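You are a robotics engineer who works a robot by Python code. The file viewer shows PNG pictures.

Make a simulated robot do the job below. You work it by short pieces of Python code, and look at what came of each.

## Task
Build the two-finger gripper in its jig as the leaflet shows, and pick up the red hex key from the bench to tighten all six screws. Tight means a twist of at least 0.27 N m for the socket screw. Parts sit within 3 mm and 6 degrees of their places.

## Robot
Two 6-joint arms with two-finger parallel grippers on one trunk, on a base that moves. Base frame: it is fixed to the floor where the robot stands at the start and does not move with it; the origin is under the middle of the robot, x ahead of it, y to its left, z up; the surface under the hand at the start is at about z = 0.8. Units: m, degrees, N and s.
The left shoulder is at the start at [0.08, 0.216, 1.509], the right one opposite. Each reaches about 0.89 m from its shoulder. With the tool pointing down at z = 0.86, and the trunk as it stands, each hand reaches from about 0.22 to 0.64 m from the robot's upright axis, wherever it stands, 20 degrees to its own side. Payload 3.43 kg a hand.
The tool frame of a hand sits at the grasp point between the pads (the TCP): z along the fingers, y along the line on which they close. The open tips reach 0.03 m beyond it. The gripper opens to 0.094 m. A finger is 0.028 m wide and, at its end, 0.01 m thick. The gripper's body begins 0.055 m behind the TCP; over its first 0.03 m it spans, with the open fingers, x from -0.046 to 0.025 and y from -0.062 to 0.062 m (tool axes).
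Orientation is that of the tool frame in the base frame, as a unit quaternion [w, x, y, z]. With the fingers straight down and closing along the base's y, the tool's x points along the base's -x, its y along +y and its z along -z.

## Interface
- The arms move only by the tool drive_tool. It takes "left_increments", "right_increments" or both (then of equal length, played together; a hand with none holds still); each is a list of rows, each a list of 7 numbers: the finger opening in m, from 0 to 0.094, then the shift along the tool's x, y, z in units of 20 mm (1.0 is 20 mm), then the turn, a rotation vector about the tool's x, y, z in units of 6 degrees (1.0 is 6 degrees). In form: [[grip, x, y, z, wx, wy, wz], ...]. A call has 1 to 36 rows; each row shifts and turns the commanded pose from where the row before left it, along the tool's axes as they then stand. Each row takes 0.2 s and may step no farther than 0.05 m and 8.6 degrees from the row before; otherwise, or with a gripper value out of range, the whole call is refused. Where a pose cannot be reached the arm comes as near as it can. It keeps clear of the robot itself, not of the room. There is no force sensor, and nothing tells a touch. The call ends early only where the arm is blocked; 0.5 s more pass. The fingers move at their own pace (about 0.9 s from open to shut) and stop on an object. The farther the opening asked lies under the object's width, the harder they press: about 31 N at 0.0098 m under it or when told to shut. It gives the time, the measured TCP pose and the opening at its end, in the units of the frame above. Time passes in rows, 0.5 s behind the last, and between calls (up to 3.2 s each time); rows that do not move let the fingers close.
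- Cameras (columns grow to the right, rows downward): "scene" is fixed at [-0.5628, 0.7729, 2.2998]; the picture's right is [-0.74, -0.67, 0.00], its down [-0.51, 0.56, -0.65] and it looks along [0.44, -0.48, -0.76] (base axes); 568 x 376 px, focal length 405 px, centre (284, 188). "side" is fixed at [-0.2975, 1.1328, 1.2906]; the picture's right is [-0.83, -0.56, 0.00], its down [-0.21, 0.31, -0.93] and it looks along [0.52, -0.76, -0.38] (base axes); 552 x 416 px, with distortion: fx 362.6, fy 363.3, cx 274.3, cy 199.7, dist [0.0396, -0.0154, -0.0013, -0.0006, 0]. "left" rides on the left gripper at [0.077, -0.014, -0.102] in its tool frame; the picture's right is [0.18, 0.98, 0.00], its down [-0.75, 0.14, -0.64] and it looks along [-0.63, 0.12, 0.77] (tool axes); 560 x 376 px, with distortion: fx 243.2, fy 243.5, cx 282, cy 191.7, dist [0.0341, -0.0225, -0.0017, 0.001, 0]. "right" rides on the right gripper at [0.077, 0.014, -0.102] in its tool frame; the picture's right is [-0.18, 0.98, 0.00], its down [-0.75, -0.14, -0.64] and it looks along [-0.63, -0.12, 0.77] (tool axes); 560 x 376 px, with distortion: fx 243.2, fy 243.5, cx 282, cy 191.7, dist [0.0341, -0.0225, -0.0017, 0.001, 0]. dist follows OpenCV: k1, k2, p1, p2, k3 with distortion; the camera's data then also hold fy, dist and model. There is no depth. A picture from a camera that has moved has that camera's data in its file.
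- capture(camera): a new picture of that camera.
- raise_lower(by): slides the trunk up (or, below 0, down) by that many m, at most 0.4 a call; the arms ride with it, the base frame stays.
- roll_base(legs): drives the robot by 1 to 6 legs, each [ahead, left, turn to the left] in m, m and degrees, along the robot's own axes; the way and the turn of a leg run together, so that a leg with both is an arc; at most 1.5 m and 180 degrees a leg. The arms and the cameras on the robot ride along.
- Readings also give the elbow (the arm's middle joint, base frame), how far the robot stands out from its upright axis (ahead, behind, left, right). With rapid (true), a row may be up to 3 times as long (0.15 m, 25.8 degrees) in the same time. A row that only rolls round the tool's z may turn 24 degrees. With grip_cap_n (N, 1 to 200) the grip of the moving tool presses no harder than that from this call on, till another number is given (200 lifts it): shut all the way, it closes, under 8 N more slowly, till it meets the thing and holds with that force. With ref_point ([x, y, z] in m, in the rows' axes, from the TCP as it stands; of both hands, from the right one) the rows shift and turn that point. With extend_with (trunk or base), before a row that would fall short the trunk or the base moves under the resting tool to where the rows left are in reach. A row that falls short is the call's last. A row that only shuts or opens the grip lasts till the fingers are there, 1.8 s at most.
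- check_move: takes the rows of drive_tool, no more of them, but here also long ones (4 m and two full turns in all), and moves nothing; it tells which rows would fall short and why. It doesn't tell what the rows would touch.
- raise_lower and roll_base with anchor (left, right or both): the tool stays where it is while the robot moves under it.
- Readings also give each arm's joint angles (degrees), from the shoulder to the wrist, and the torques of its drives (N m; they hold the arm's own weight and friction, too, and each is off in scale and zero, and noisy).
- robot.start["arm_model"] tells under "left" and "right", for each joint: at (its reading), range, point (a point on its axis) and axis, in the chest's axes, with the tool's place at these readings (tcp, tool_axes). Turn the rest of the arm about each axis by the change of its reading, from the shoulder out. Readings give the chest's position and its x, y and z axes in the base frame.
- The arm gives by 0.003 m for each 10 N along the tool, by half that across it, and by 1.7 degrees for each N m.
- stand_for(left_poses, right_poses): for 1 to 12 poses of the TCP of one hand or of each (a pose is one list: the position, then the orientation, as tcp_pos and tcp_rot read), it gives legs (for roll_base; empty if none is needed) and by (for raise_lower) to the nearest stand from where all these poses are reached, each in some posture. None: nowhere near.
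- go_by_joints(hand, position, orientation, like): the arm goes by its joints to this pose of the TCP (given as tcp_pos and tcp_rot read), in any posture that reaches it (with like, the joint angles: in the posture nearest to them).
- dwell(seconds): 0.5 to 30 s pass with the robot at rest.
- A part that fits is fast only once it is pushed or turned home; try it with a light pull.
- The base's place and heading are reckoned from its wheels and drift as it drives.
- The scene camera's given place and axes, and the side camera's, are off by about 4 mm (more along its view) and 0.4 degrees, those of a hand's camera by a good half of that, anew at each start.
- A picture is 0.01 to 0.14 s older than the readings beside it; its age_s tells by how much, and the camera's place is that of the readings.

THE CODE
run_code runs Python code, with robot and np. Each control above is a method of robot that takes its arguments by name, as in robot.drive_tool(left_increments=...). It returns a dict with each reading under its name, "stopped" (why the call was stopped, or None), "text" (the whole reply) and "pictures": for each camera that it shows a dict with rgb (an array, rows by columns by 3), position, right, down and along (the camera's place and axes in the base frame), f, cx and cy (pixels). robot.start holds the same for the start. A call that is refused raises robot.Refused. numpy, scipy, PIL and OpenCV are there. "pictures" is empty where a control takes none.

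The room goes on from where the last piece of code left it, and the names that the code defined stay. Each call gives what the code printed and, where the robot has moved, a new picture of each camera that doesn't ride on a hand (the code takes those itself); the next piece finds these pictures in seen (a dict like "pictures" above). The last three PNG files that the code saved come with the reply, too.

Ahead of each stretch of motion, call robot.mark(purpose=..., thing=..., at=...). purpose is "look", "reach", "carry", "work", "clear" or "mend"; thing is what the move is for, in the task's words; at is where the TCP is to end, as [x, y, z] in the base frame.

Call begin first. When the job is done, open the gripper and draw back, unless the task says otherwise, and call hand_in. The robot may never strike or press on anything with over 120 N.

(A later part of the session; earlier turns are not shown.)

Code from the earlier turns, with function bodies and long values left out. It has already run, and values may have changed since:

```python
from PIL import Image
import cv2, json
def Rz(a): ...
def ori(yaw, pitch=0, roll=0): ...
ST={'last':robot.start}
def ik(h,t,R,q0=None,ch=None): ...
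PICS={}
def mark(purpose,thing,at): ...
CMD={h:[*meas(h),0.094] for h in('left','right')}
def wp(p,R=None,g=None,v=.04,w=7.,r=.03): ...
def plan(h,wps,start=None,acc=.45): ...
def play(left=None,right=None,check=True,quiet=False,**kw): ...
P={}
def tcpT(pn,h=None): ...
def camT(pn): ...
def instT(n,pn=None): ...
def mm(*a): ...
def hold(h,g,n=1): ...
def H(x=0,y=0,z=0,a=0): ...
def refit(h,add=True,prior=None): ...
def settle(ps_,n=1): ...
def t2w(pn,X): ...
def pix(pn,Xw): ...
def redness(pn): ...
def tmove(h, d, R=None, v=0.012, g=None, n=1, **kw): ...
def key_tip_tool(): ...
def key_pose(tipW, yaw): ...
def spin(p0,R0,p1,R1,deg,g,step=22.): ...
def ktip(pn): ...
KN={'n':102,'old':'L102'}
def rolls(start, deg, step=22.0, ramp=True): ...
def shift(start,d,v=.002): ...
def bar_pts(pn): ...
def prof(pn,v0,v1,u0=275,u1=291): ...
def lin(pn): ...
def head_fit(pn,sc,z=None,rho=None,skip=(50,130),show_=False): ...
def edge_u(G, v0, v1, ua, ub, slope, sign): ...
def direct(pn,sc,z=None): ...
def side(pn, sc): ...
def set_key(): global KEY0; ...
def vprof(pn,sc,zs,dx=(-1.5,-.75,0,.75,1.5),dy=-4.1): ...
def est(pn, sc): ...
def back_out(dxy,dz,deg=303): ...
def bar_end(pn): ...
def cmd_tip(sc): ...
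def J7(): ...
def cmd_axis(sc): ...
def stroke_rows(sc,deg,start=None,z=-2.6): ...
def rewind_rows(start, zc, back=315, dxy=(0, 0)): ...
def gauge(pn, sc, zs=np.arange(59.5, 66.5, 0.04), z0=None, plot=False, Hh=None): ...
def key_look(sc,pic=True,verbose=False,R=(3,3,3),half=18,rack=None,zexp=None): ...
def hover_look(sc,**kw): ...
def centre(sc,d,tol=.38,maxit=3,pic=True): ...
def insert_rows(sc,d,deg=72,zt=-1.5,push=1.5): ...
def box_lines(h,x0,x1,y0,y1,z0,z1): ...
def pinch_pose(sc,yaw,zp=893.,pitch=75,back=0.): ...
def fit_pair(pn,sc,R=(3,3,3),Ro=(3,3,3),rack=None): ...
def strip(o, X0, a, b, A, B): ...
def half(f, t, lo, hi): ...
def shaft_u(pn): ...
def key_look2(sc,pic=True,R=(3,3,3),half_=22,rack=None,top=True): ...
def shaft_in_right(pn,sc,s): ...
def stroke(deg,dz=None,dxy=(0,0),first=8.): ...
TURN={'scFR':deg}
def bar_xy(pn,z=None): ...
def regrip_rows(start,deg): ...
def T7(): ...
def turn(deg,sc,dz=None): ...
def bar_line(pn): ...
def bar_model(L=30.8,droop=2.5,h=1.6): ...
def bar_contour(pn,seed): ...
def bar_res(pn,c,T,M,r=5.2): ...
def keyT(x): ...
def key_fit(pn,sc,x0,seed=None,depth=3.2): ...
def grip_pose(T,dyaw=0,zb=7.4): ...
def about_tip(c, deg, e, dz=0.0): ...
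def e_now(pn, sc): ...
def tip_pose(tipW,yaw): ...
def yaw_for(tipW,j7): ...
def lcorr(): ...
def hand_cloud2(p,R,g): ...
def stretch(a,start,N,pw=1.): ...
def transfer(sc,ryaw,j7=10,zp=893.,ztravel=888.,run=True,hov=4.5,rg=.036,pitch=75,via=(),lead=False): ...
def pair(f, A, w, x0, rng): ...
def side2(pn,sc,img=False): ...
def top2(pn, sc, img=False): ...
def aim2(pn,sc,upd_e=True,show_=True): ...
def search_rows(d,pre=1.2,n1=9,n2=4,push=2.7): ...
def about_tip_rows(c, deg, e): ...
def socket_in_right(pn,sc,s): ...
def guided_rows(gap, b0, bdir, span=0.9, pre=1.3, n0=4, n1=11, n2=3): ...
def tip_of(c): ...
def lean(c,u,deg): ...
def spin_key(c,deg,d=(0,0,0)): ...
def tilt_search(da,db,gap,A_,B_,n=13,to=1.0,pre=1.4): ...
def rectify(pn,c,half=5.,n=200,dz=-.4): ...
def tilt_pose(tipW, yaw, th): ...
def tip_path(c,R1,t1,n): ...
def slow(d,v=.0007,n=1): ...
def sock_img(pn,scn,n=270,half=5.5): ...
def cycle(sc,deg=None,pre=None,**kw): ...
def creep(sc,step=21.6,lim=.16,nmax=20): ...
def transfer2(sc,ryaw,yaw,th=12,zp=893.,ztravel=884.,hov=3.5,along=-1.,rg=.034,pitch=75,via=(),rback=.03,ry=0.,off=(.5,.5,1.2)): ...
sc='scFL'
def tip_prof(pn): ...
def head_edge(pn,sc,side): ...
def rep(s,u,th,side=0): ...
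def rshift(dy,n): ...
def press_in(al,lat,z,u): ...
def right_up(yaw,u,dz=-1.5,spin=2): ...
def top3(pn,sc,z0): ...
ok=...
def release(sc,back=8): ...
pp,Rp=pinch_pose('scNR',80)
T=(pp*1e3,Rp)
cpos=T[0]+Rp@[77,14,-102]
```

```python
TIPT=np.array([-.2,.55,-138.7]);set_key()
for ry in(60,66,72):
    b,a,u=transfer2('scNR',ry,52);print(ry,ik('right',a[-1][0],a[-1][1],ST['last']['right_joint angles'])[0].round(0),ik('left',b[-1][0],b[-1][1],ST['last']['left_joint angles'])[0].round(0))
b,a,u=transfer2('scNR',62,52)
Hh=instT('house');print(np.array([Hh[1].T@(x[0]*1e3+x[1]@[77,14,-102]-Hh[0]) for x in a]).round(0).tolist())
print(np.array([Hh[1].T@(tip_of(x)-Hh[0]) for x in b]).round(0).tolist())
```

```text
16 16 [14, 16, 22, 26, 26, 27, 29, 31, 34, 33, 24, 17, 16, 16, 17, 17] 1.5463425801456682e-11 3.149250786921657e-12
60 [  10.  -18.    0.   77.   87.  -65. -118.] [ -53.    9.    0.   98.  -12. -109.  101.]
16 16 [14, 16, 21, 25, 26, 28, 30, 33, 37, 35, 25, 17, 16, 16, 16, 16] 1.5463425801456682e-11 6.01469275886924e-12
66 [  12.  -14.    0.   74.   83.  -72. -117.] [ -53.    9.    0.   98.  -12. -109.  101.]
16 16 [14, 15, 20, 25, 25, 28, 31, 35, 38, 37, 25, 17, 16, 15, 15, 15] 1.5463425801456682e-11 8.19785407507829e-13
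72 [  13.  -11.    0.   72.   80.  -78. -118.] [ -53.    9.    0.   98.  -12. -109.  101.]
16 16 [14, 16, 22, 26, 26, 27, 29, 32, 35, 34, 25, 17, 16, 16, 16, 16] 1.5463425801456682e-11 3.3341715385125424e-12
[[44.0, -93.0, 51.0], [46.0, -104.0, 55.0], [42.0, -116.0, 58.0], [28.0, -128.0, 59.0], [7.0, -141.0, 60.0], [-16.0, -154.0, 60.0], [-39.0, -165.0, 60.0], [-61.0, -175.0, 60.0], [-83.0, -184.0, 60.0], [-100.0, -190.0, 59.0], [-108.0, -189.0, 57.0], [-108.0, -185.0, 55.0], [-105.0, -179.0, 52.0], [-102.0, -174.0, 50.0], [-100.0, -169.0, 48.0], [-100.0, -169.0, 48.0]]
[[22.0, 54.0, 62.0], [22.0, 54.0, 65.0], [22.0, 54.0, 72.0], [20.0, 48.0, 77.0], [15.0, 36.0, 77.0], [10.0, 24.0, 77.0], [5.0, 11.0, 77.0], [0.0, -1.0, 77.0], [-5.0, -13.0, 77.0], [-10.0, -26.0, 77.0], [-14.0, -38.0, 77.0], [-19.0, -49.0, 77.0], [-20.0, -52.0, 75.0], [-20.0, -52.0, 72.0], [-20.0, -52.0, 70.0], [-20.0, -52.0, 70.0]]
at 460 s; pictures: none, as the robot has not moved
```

```python
b,a,u=transfer2('scNR',62,52,ztravel=888.,off=(.9,.7,.8),ry=.5)
sc='scNR';mark('carry','red hex key',b[-1][0]);play(left=b,right=a,quiet=True,grip_cap_n=200);refit('left');refit('right');KN['obs_same']=False
s=key_look2(sc,R=(4,4,4));rep(s,u,12);pn='L%d'%KN['n'];print(s['a'],socket_in_right(pn,sc,s))
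uv,g=tip_prof(pn);print(np.c_[np.arange(80,95),g.round(0)].astype(int));print([pix(pn,t2w(pn,TIPT+[x,0,0]))[0].round(2) for x in(0,-1.7)])
X=instT(sc)[0];uu=(camT(pn)[0]-X)*[1,1,0];uu/=np.linalg.norm(uu);print('head',pix(pn,X)[0].round(2),pix(pn,X+uu*4.1)[0].round(2))
```

```text
18 18 [14, 15, 19, 25, 25, 25, 25, 25, 26, 27, 26, 22, 17, 16, 15, 16, 16, 16] 1.0488211638091863e-11 9.261822371415887e-13
L174 direct [ 3.3  -2.78  3.46] side {'dx': 2.01, 'xh': 0.05, 'wh': 8.3, 'ws': 3.9, 'top': 64.46, 'gap': 5.19} tip-cmd [ 0.11 -1.09 -0.98] cmdtip [1.63 0.43 4.44] J7 101.2 T [12.    6.63  0.05] w 0.016 0.0343
along -0.54 lat(fit) 1.77 lat(side) 2.04 z 3.46 dx 2.01
[ 0.8279 -0.5609  0.    ] [ 4.1368  0.7517 22.4953]
[[ 80  42  36  32  35  39  41  41]
 [ 81  49  42  35  33  45  57  60]
 [ 82  52  45  38  46  71  86  85]
 [ 83  57  52  50  68  86 102 105]
 [ 84  64  59  59  79 107 142 154]
 [ 85  69  66  67  89 134 174 189]
 [ 86  74  72  74  92 134 175 186]
 [ 87  77  76  80  89 123 178 194]
 [ 88  79  79  82  80  96 153 180]
 [ 89  80  78  71  58  55  91 119]
 [ 90  79  76  60  41  37  64 109]
 [ 91  80  77  58  39  38  62 110]
 [ 92  80  77  58  40  40  54  81]
 [ 93  80  76  58  41  41  50  64]
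 [ 94  76  76  57  41  41  48  62]]
[array([282.9 ,  90.15]), array([283.24,  88.29])]
head [284.98  88.04] [285.27  83.85]
at 464 s; pictures: scene, side, a.png
```

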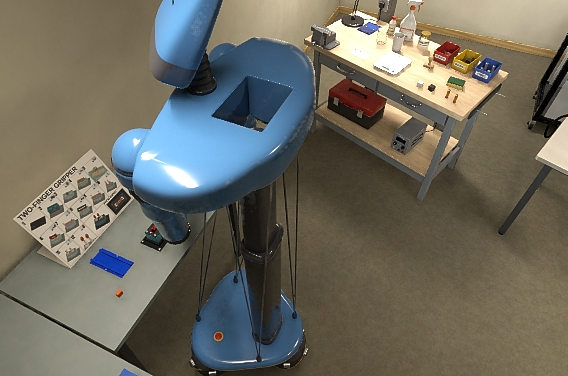

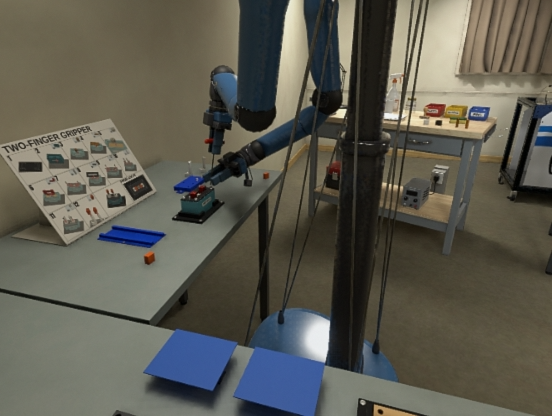

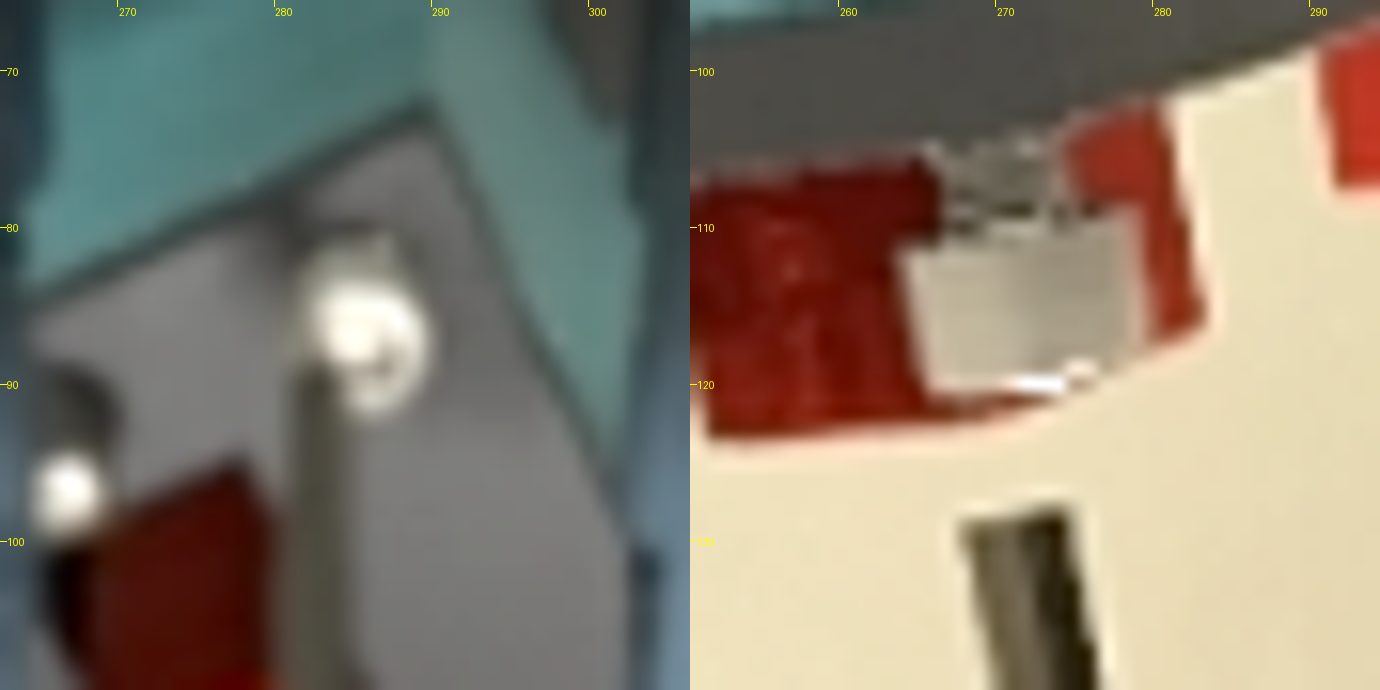

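```python
TIPT=np.array([-.3,.35,-137.6]);set_key();w_=np.array([-u[1],u[0],0]);P[sc+'.z']=64.7;rep(s,u,12)
mark('work','socket screw near right',CMD['left'][0]+mm(0,0,-7))
a=slow(u*-.8+w_*-1.9+[0,0,-3.4]);play(left=a,quiet=True);s=key_look2(sc,top=False);rep(s,u,12);print(socket_in_right('L%d'%KN['n'],sc,s))
```

```text
along -0.22 lat(fit) 1.97 lat(side) 2.06 z 4.28 dx 2.01
L175 direct [-0.22  0.48  0.89] side {'dx': -0.8, 'xh': -0.0, 'wh': 8.4, 'ws': 4.0, 'top': 65.58, 'gap': nan} tip-cmd [-0.31 -0.15 -0.98] cmdtip [0.58 1.89 1.87] J7 101.3 T [11.62  7.08  0.  ] w 0.016 0.0343
along -1.53 lat(fit) -0.86 lat(side) -0.85 z 0.89 dx -0.80
[ 4.0654  0.5126 22.7609]
at 465 s; pictures: scene, side, a.png
```

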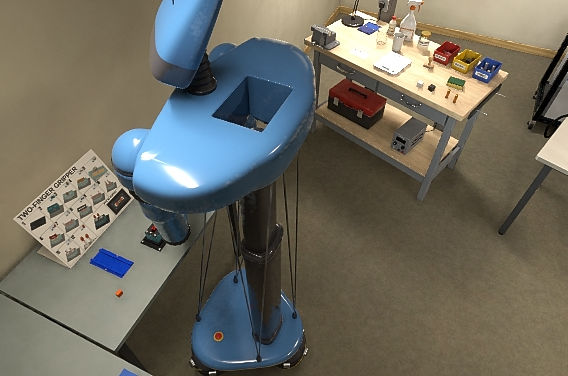

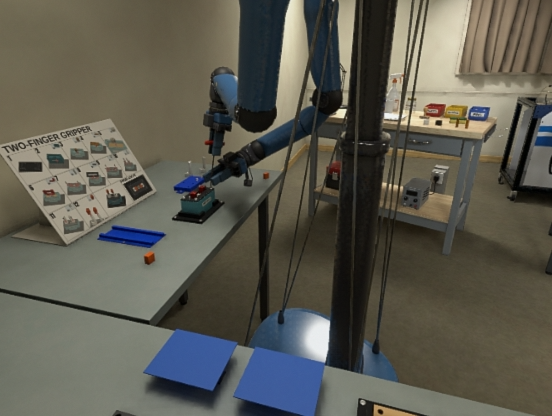

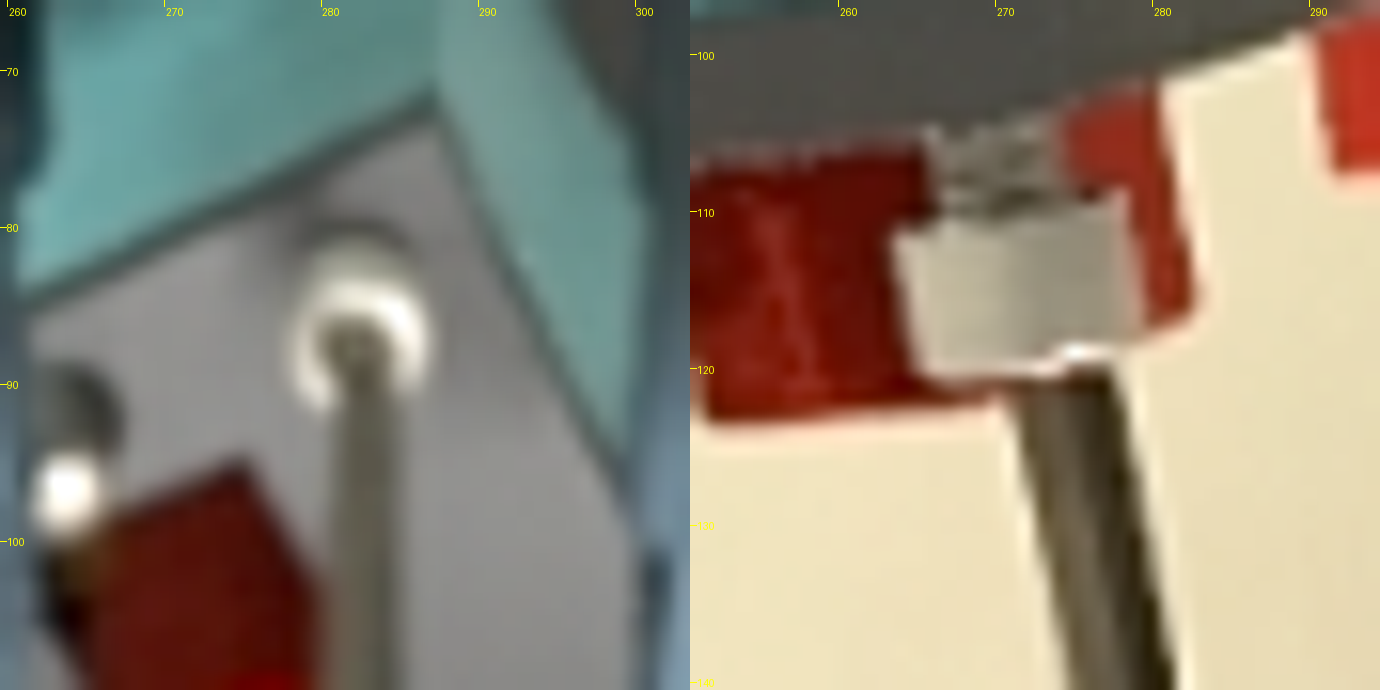

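```python
play(left=slow(u*.6+w_*.7+[0,0,-.25],v=.0004),quiet=True);s=key_look2(sc,top=False);al,lat,z=rep(s,u,12)
```

```text
L176 direct [-0.58 -0.11  1.1 ] side {'dx': -0.75, 'xh': -0.0, 'wh': 8.4, 'ws': 4.0, 'top': 65.55, 'gap': 0.9} tip-cmd [-0.88 -0.06 -0.52] cmdtip [0.76 0.99 1.62] J7 101.3 T [11.88  6.82  0.  ] w 0.016 0.0343
along -0.66 lat(fit) -0.67 lat(side) -0.74 z 1.10 dx -0.75
at 466 s; pictures: scene, side, a.png
```

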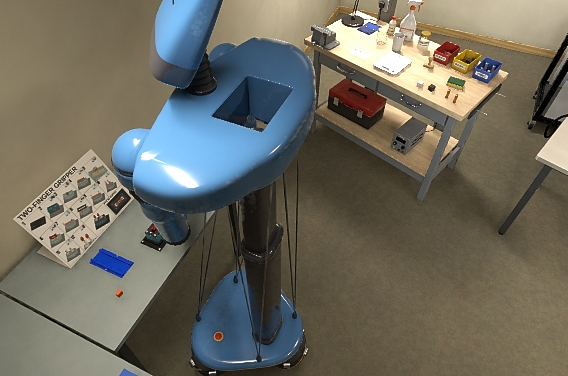

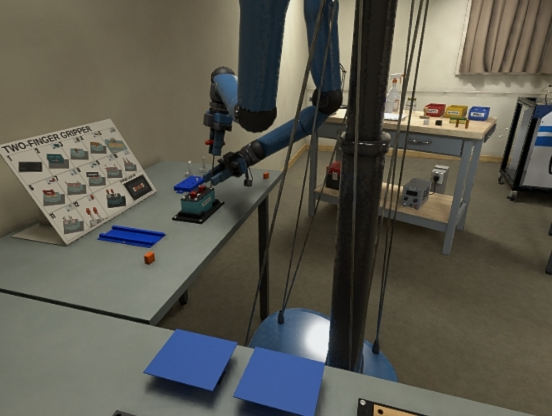

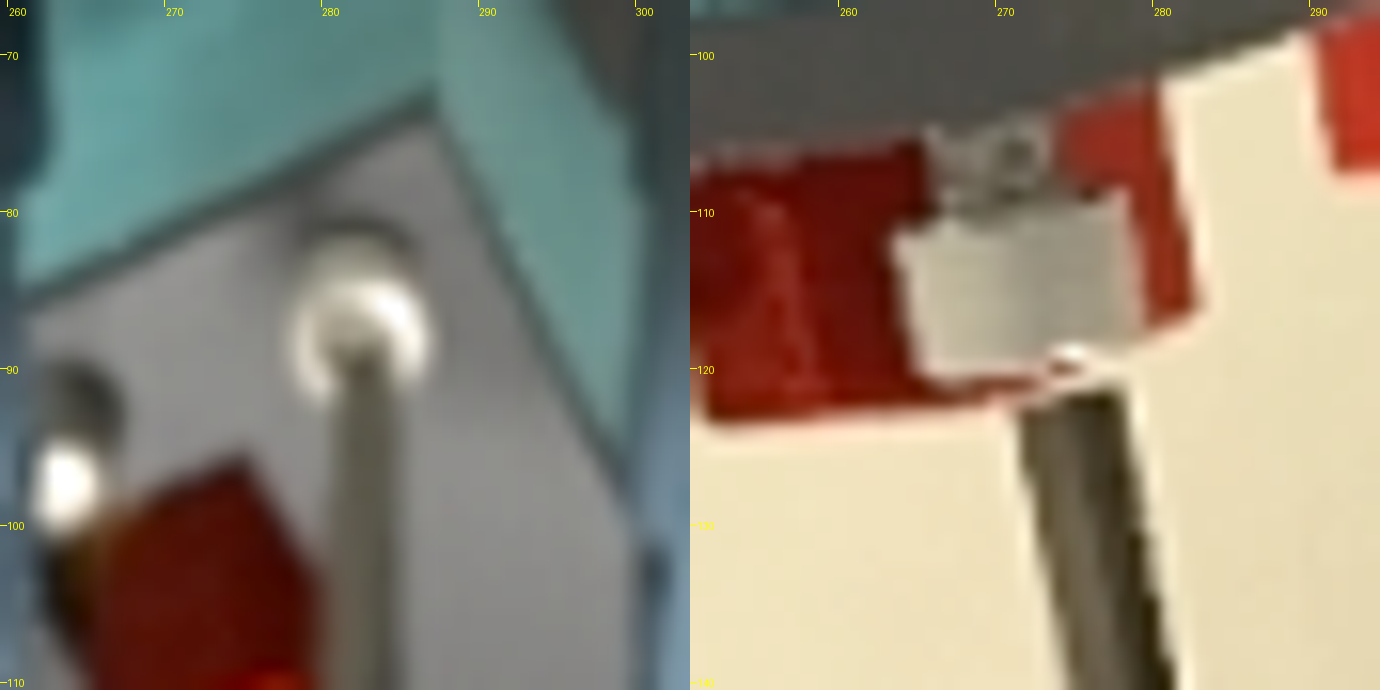

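```python
play(left=slow(u*-.1+w_*.55+[0,0,-.75],v=.0004),quiet=True);s=key_look2(sc,top=False);al,lat,z=rep(s,u,12)
```

```text
L177 direct [ 0.14 -0.95  0.34] side {'dx': 0.64, 'xh': 0.05, 'wh': 8.4, 'ws': 3.9, 'top': 65.48, 'gap': nan} tip-cmd [-0.43 -0.78 -0.54] cmdtip [1.21 0.69 0.87] J7 101.4 T [11.08  7.56 -0.02] w 0.016 0.0343
along -0.41 lat(fit) 0.66 lat(side) 0.67 z 0.34 dx 0.64
at 467 s; pictures: scene, side, a.png
```

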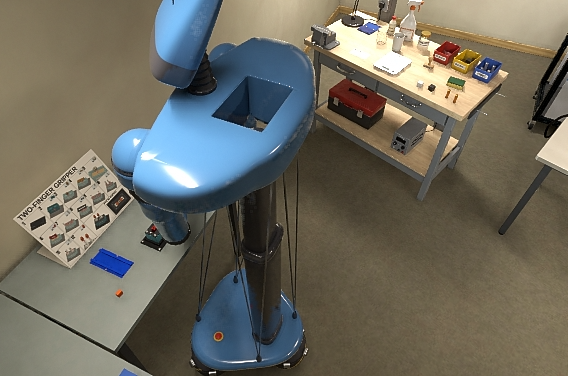

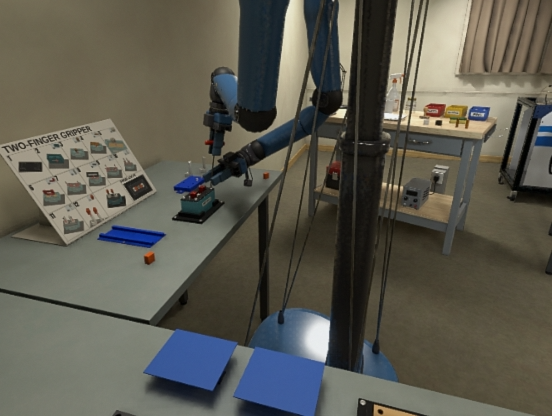

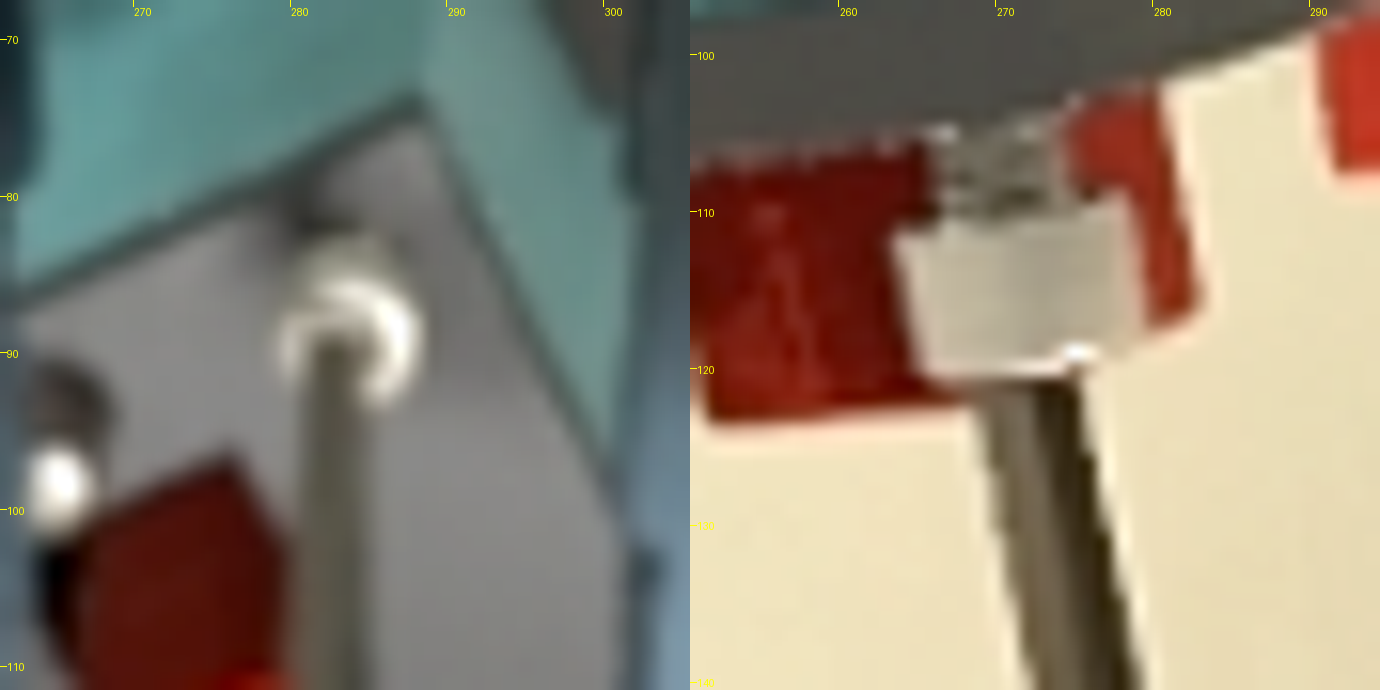

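```python
play(left=slow(u*-.45+w_*-.6+[0,0,-.7],v=.0004),quiet=True);s=key_look2(sc,top=False);al,lat,z=rep(s,u,12)
```

```text
L178 direct [ 0.06  0.17 -0.47] side {'dx': -0.1, 'xh': -0.0, 'wh': 8.3, 'ws': 4.1, 'top': 65.66, 'gap': nan} tip-cmd [-0.66 -0.59 -0.63] cmdtip [1.06 1.39 0.17] J7 101.3 T [10.05  6.62 -0.04] w 0.016 0.0343
along -0.87 lat(fit) -0.19 lat(side) -0.10 z -0.47 dx -0.10
at 468 s; pictures: scene, side, a.png
```

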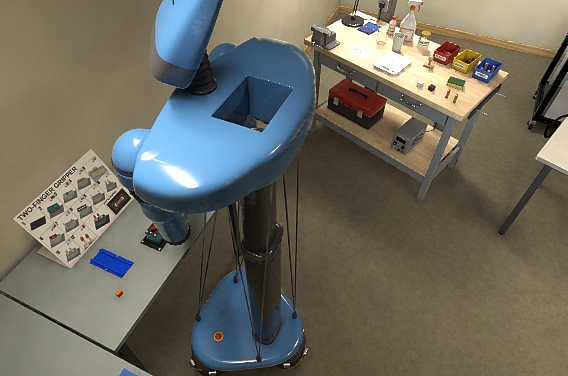

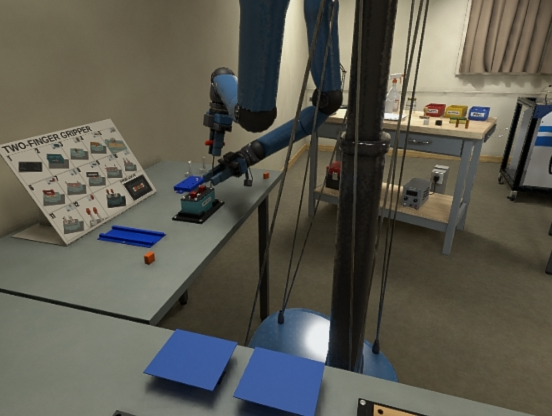

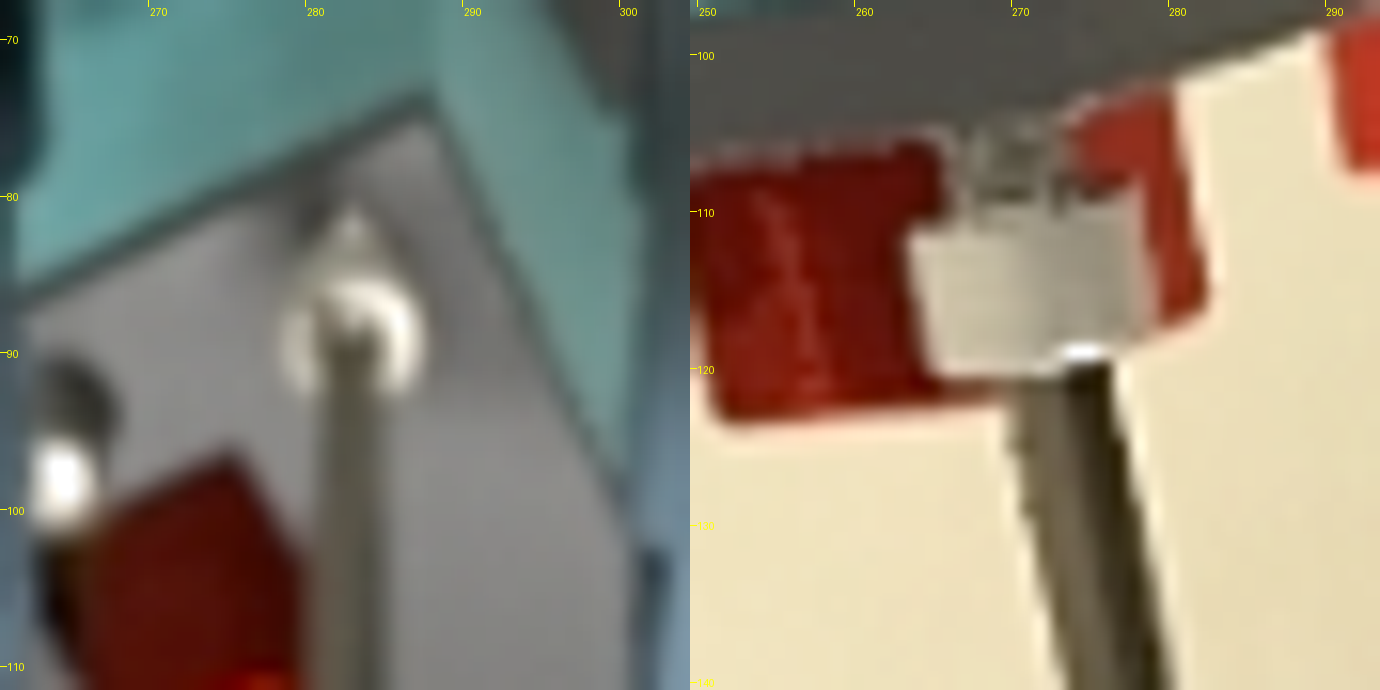

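```python
a=press_in(al,lat,-.25,u)[:-1];c=a[-1];a2=tip_path(c,ori(52),tip_of(c)+[0,0,-1.5],6)
for i in range(2):a2.append(spin_key(a2[-1],7,u*-.3))
play(left=settle(a+a2),quiet=True);s=key_look2(sc,top=False);rep(s,u,0);print(socket_in_right('L%d'%KN['n'],sc,s))
```

```text
L179 direct [-0.4   0.1  -1.07] side {'dx': -0.75, 'xh': 0.1, 'wh': 8.2, 'ws': 4.2, 'top': 65.0, 'gap': nan} tip-cmd [-1.24 -0.18  2.3 ] cmdtip [ 0.5   0.56 -3.37] J7 81.0 T [ 7.7   5.05 -0.04] w 0.016 0.0343
along 0.15 lat(fit) -0.82 lat(side) -0.74 z -1.07 dx -0.75
[ 3.9716 -0.401  23.1032]
at 471 s; pictures: scene, side, a.png
```

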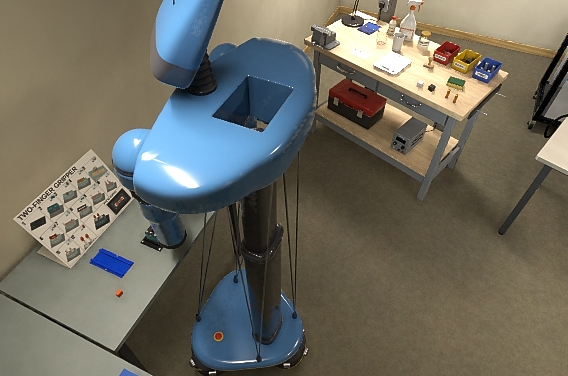

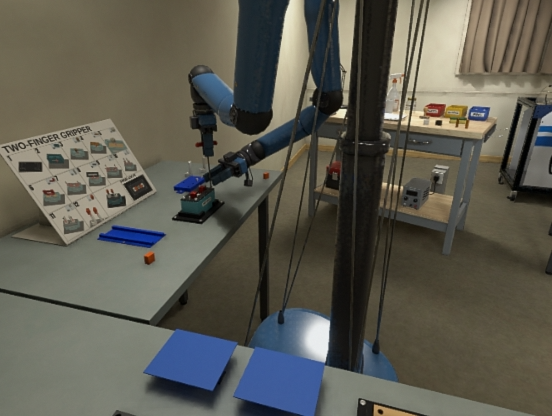

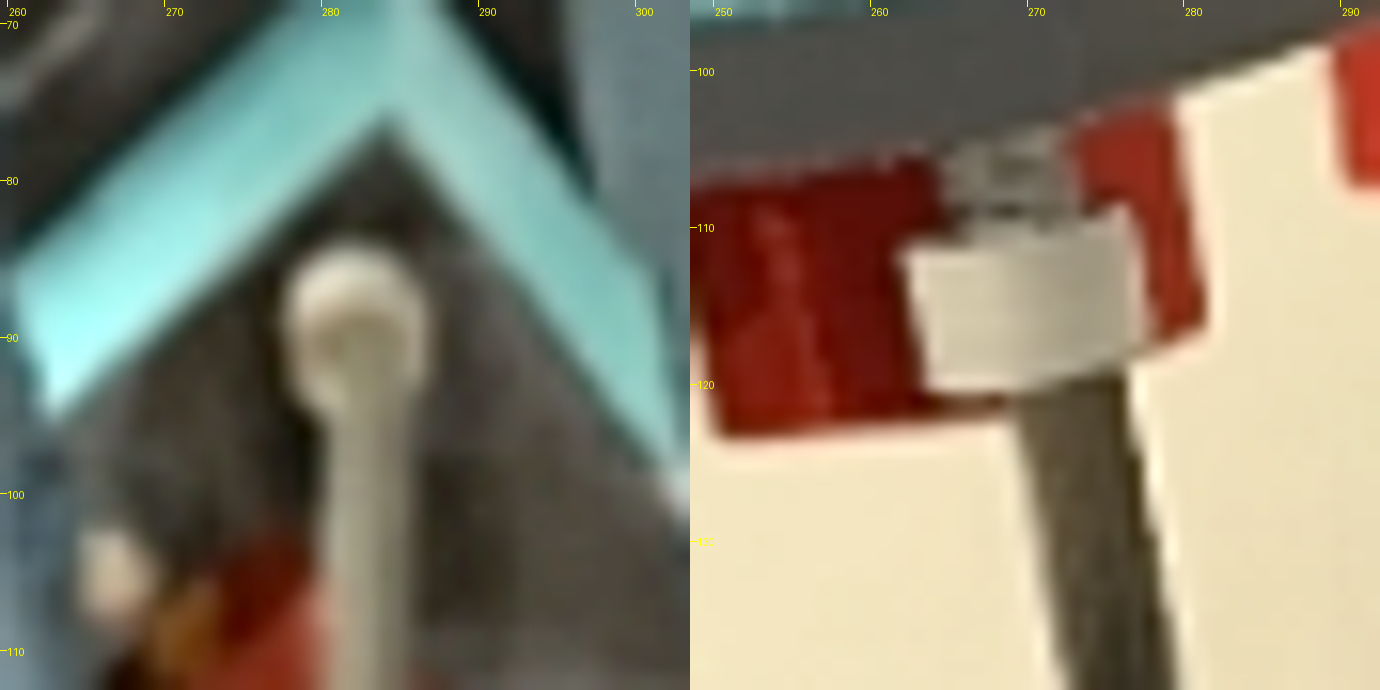

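```python
c=CMD['left'];c178=PICS['L178']['cmd'];q,u=tilt_pose(tip_of(c178)+[0,0,0],50,12);w_=np.array([-u[1],u[0],0]);t1=tip_of(c178)
mark('mend','red hex key',q[0])
a=plan('left',[wp(c[0]+mm(0,0,5.5),v=.003)]);a+=tip_path(a[-1],q[1],t1+[0,0,2.6],4);a+=plan('left',[wp(a[-1][0]+mm(0,0,-1.7),v=.0006)],start=a[-1])
play(left=settle(a),quiet=True);s=key_look2(sc,top=False);al,lat,z=rep(s,u,12)
```

```text
L180 direct [0.06 0.09 1.03] side {'dx': -0.81, 'xh': 0.05, 'wh': 8.3, 'ws': 4.0, 'top': 65.51, 'gap': 0.84} tip-cmd [-0.51 -0.33 -0.03] cmdtip [1.06 1.41 1.06] J7 99.1 T [10.96  7.22  0.01] w 0.016 0.0343
along -1.18 lat(fit) -0.28 lat(side) -0.84 z 1.03 dx -0.81
at 473 s; pictures: scene, side, a.png
```

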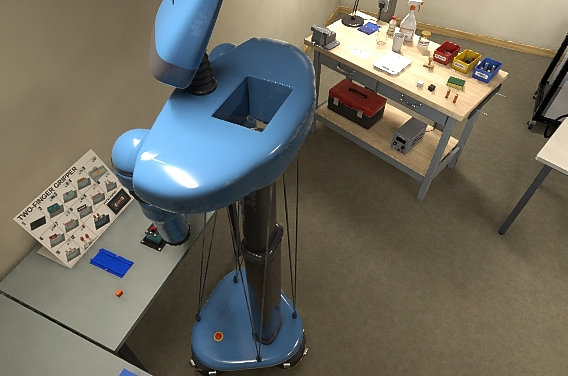

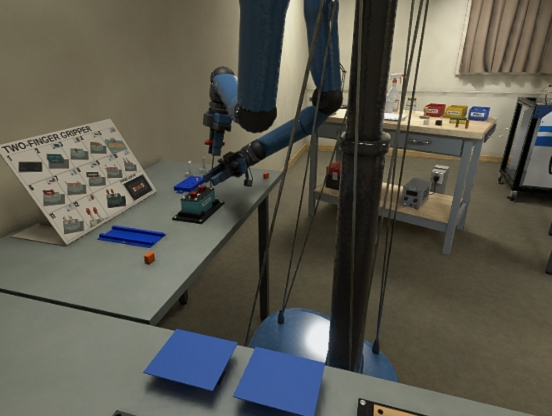

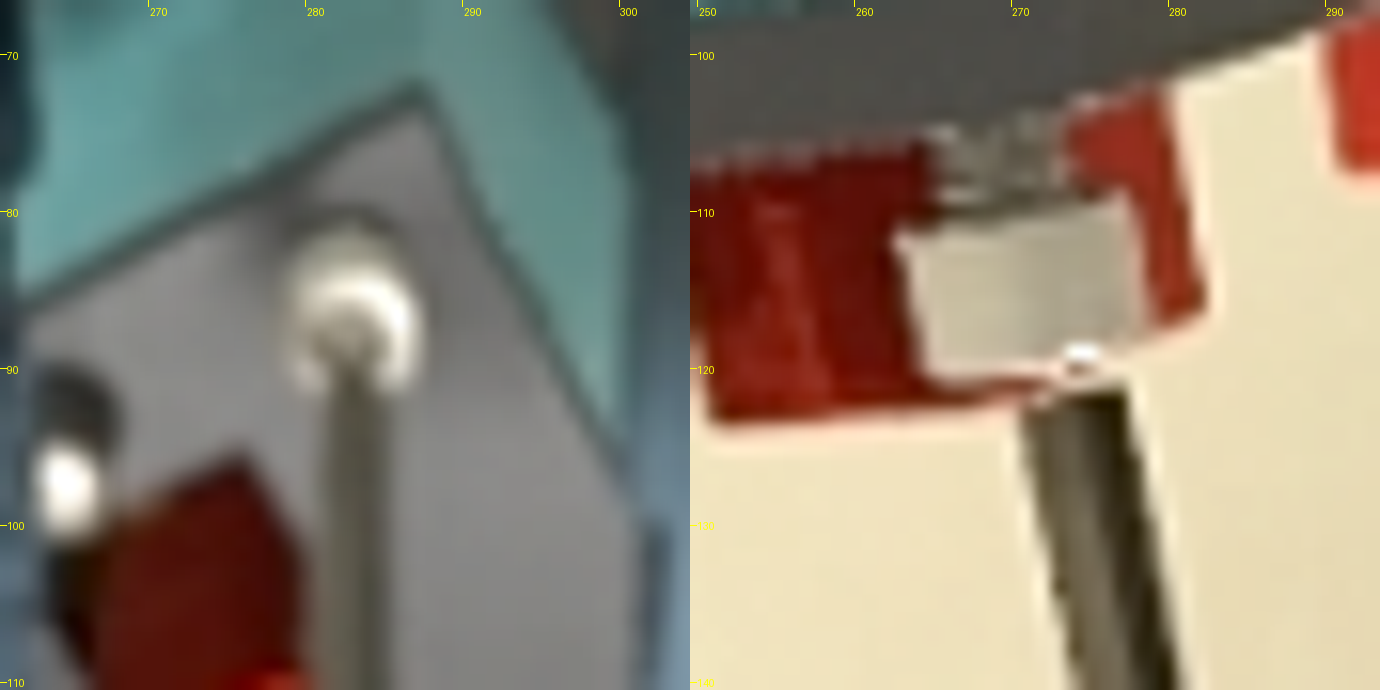

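```python
TIPT=np.array([.3,.85,-137.6]);set_key();rep(s,u,12)
play(left=slow(u*.8+w_*.6+[0,0,-1.35],v=.0004),quiet=True);s=key_look2(sc,top=False);al,lat,z=rep(s,u,12)
```

```text
along -1.76 lat(fit) -0.78 lat(side) -0.90 z 1.15 dx -0.81
L181 direct [-1.14  0.87 -0.12] side {'dx': -1.55, 'xh': -0.0, 'wh': 8.3, 'ws': 4.1, 'top': 65.47, 'gap': nan} tip-cmd [-1.89 -0.04  0.02] cmdtip [ 1.    1.2  -0.14] J7 99.4 T [11.68  6.87 -0.08] w 0.016 0.0343
along -0.32 lat(fit) -1.43 lat(side) -1.49 z -0.12 dx -1.55
at 475 s; pictures: scene, side, a.png
```

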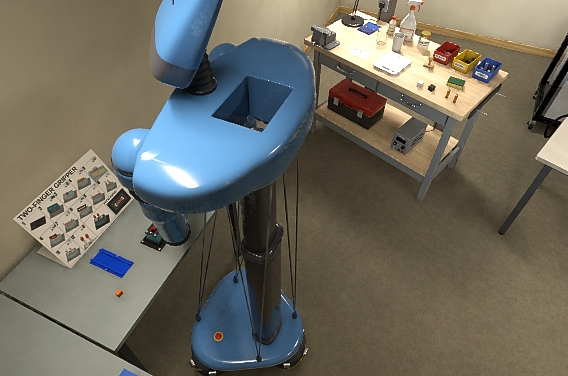

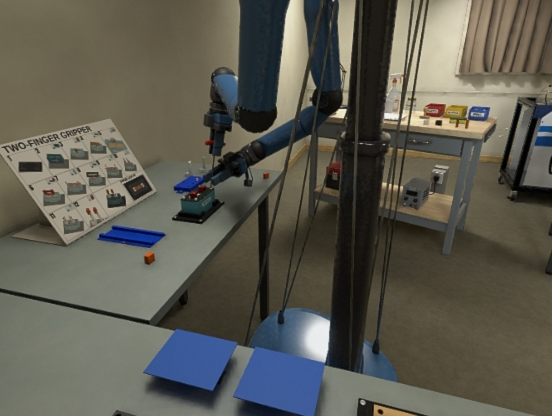

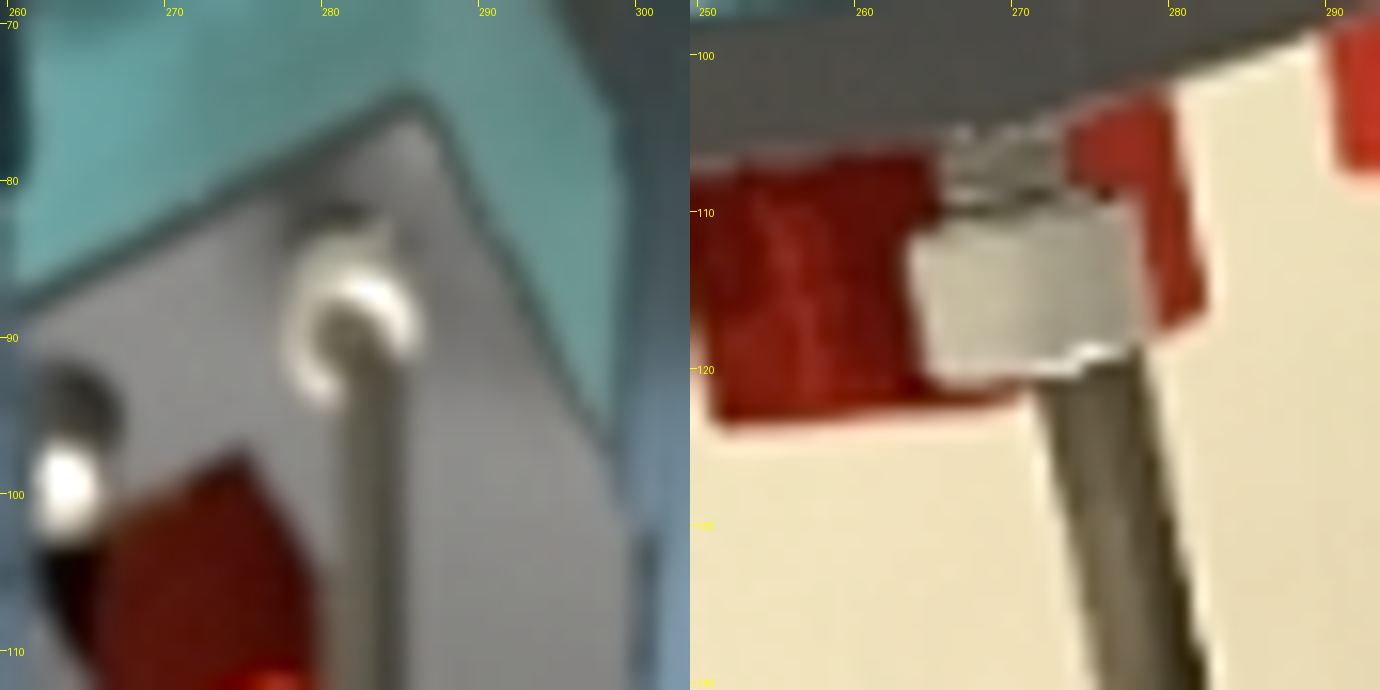

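```python
play(left=slow(u*-.5+w_*.9+[0,0,0.],v=.0004),quiet=True);s=key_look2(sc,top=False);al,lat,z=rep(s,u,12)
```

```text
L182 direct [-0.19 -0.61 -0.44] side {'dx': -0.05, 'xh': -0.0, 'wh': 8.3, 'ws': 4.0, 'top': 65.64, 'gap': nan} tip-cmd [-1.62 -0.73 -0.27] cmdtip [ 1.89  0.98 -0.16] J7 99.3 T [11.59  6.59 -0.04] w 0.016 0.0343
along -0.37 lat(fit) 0.03 lat(side) -0.00 z -0.44 dx -0.05
at 476 s; pictures: scene, side, a.png
```

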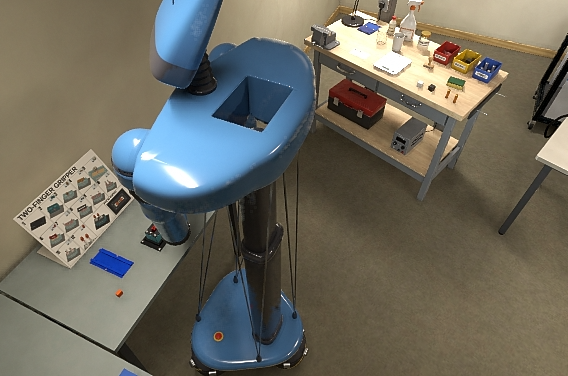

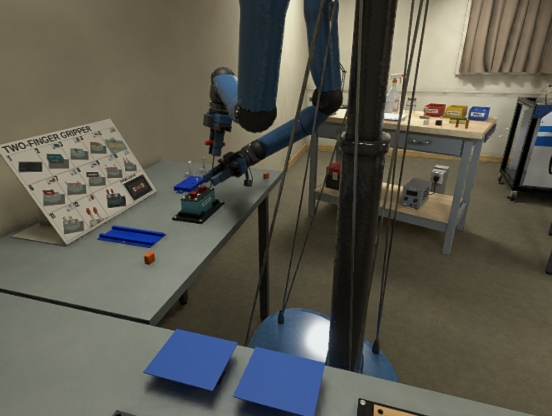

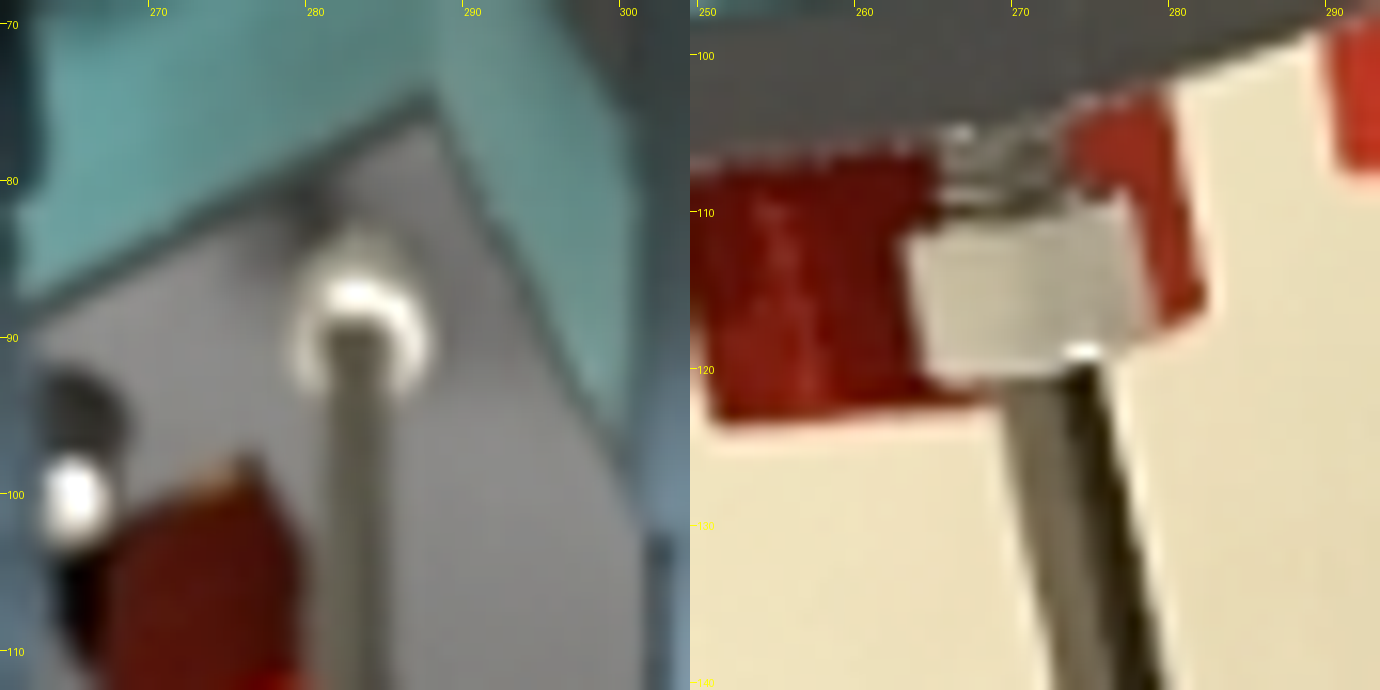

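```python
c=CMD['left'];mark('work','socket screw near right',c[0]+mm(0,0,-5))
a=plan('left',[wp(c[0]+mm(u*.3+[0,0,-.8]),v=.0005,r=0),wp(c[0]+mm(u*2.1+[0,0,-1.5]),v=.0006,r=0),wp(c[0]+mm(u*2.2+[0,0,-2.2]),v=.0006)])
play(left=settle(a),quiet=True);s=key_look2(sc,top=False);al,lat,z=rep(s,u,12)
```

```text
L183 direct [ 0.08 -2.01 -0.79] side {'dx': 0.34, 'xh': -0.0, 'wh': 8.4, 'ws': 3.9, 'top': 65.44, 'gap': nan} tip-cmd [ 0.05 -0.24  1.58] cmdtip [ 0.63 -0.65 -2.37] J7 99.8 T [ 9.41  5.71 -0.01] w 0.016 0.0343
along 0.25 lat(fit) 1.10 lat(side) 0.45 z -0.79 dx 0.34
at 477 s; pictures: scene, side, a.png
```

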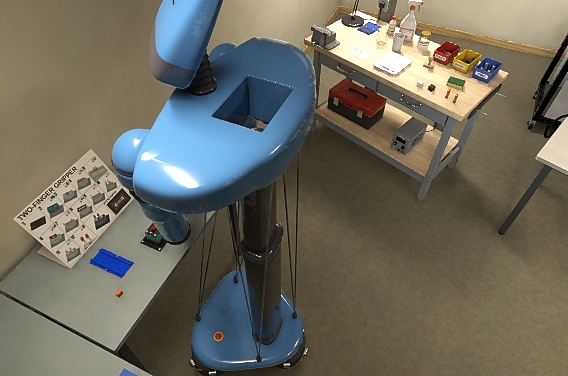

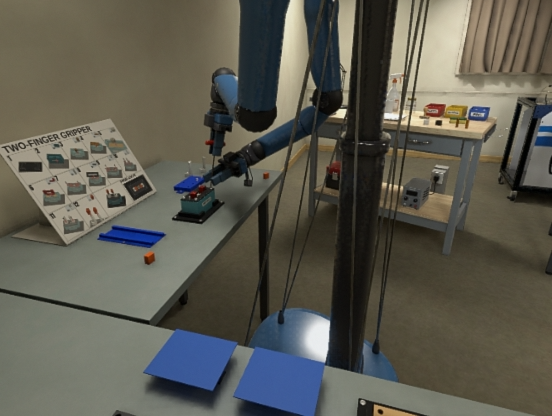

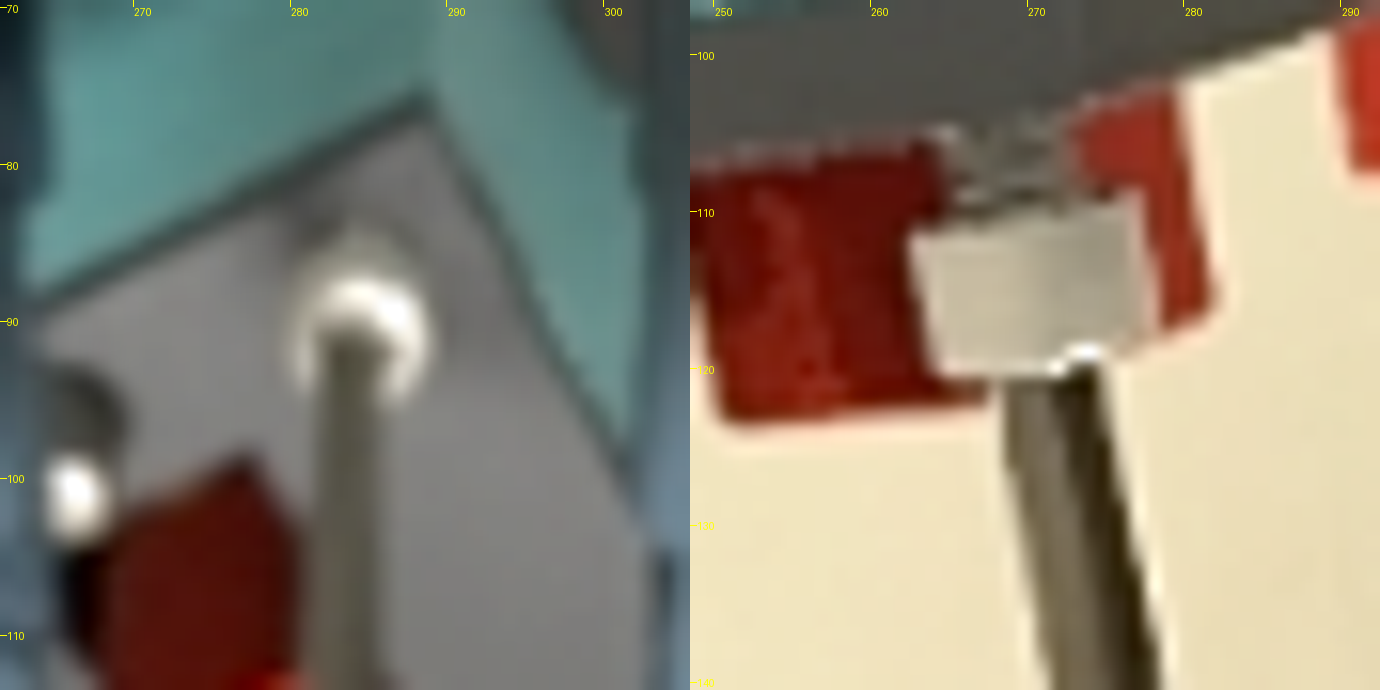

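```python
ims=[]
for pn in['R90','R91','R92','R93']:
    T=tcpT(pn);X=t2w(pn,[0,0,0]);
    c0=instT('scNR')[0].copy()
    # head top: search height along the screw's line
    zt=T[0][2]-T[1][2,2]*0-26
    c=np.array([*(t2w(pn,[7,0,26])[:2]),T[0][2]-22.5]);S,A=rectify(pn,c,half=7,n=340,dz=0);g=S.mean(2);m=g[110:230,110:230];lo,hi=np.percentile(m,[1,99]);im=(np.clip((S-lo)/(hi-lo),0,1)**.8*255).astype(np.uint8).copy();cv2.putText(im,pn,(3,14),0,.5,(255,255,0),1);ims.append(im)
r1=np.hstack(ims);ims=[]
for pn in['L174','L175','L176','L181']:
    S,A=rectify(pn,instT('scNR')[0],half=7,n=340,dz=-.2);g=S.mean(2);lo,hi=np.percentile(g,[3,99.5]);im=(np.clip((S-lo)/(hi-lo),0,1)*255).astype(np.uint8).copy();cv2.putText(im,pn,(3,14),0,.5,(255,255,0),1);ims.append(im)
Image.fromarray(np.vstack([r1,np.hstack(ims)])).save('a.png')
X=instT('scNR')[0]
print([(pn,int(np.linalg.norm(X-camT(pn)[0]))) for pn in list(PICS)[list(PICS).index('R93'):] if pn[0] in'LR' and 5<pix(pn,X)[0][0]<555 and 5<pix(pn,X)[0][1]<230 and camT(pn)[0][2]>X[2]+50 and np.linalg.norm(X-camT(pn)[0])<245])
```

```text
[('R93', 146), ('L110', 238), ('L117', 240), ('L120', 240), ('L124', 243), ('L127', 237), ('L133', 236), ('L134', 243), ('L135', 240)]
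at 477 s; pictures: a.png
```

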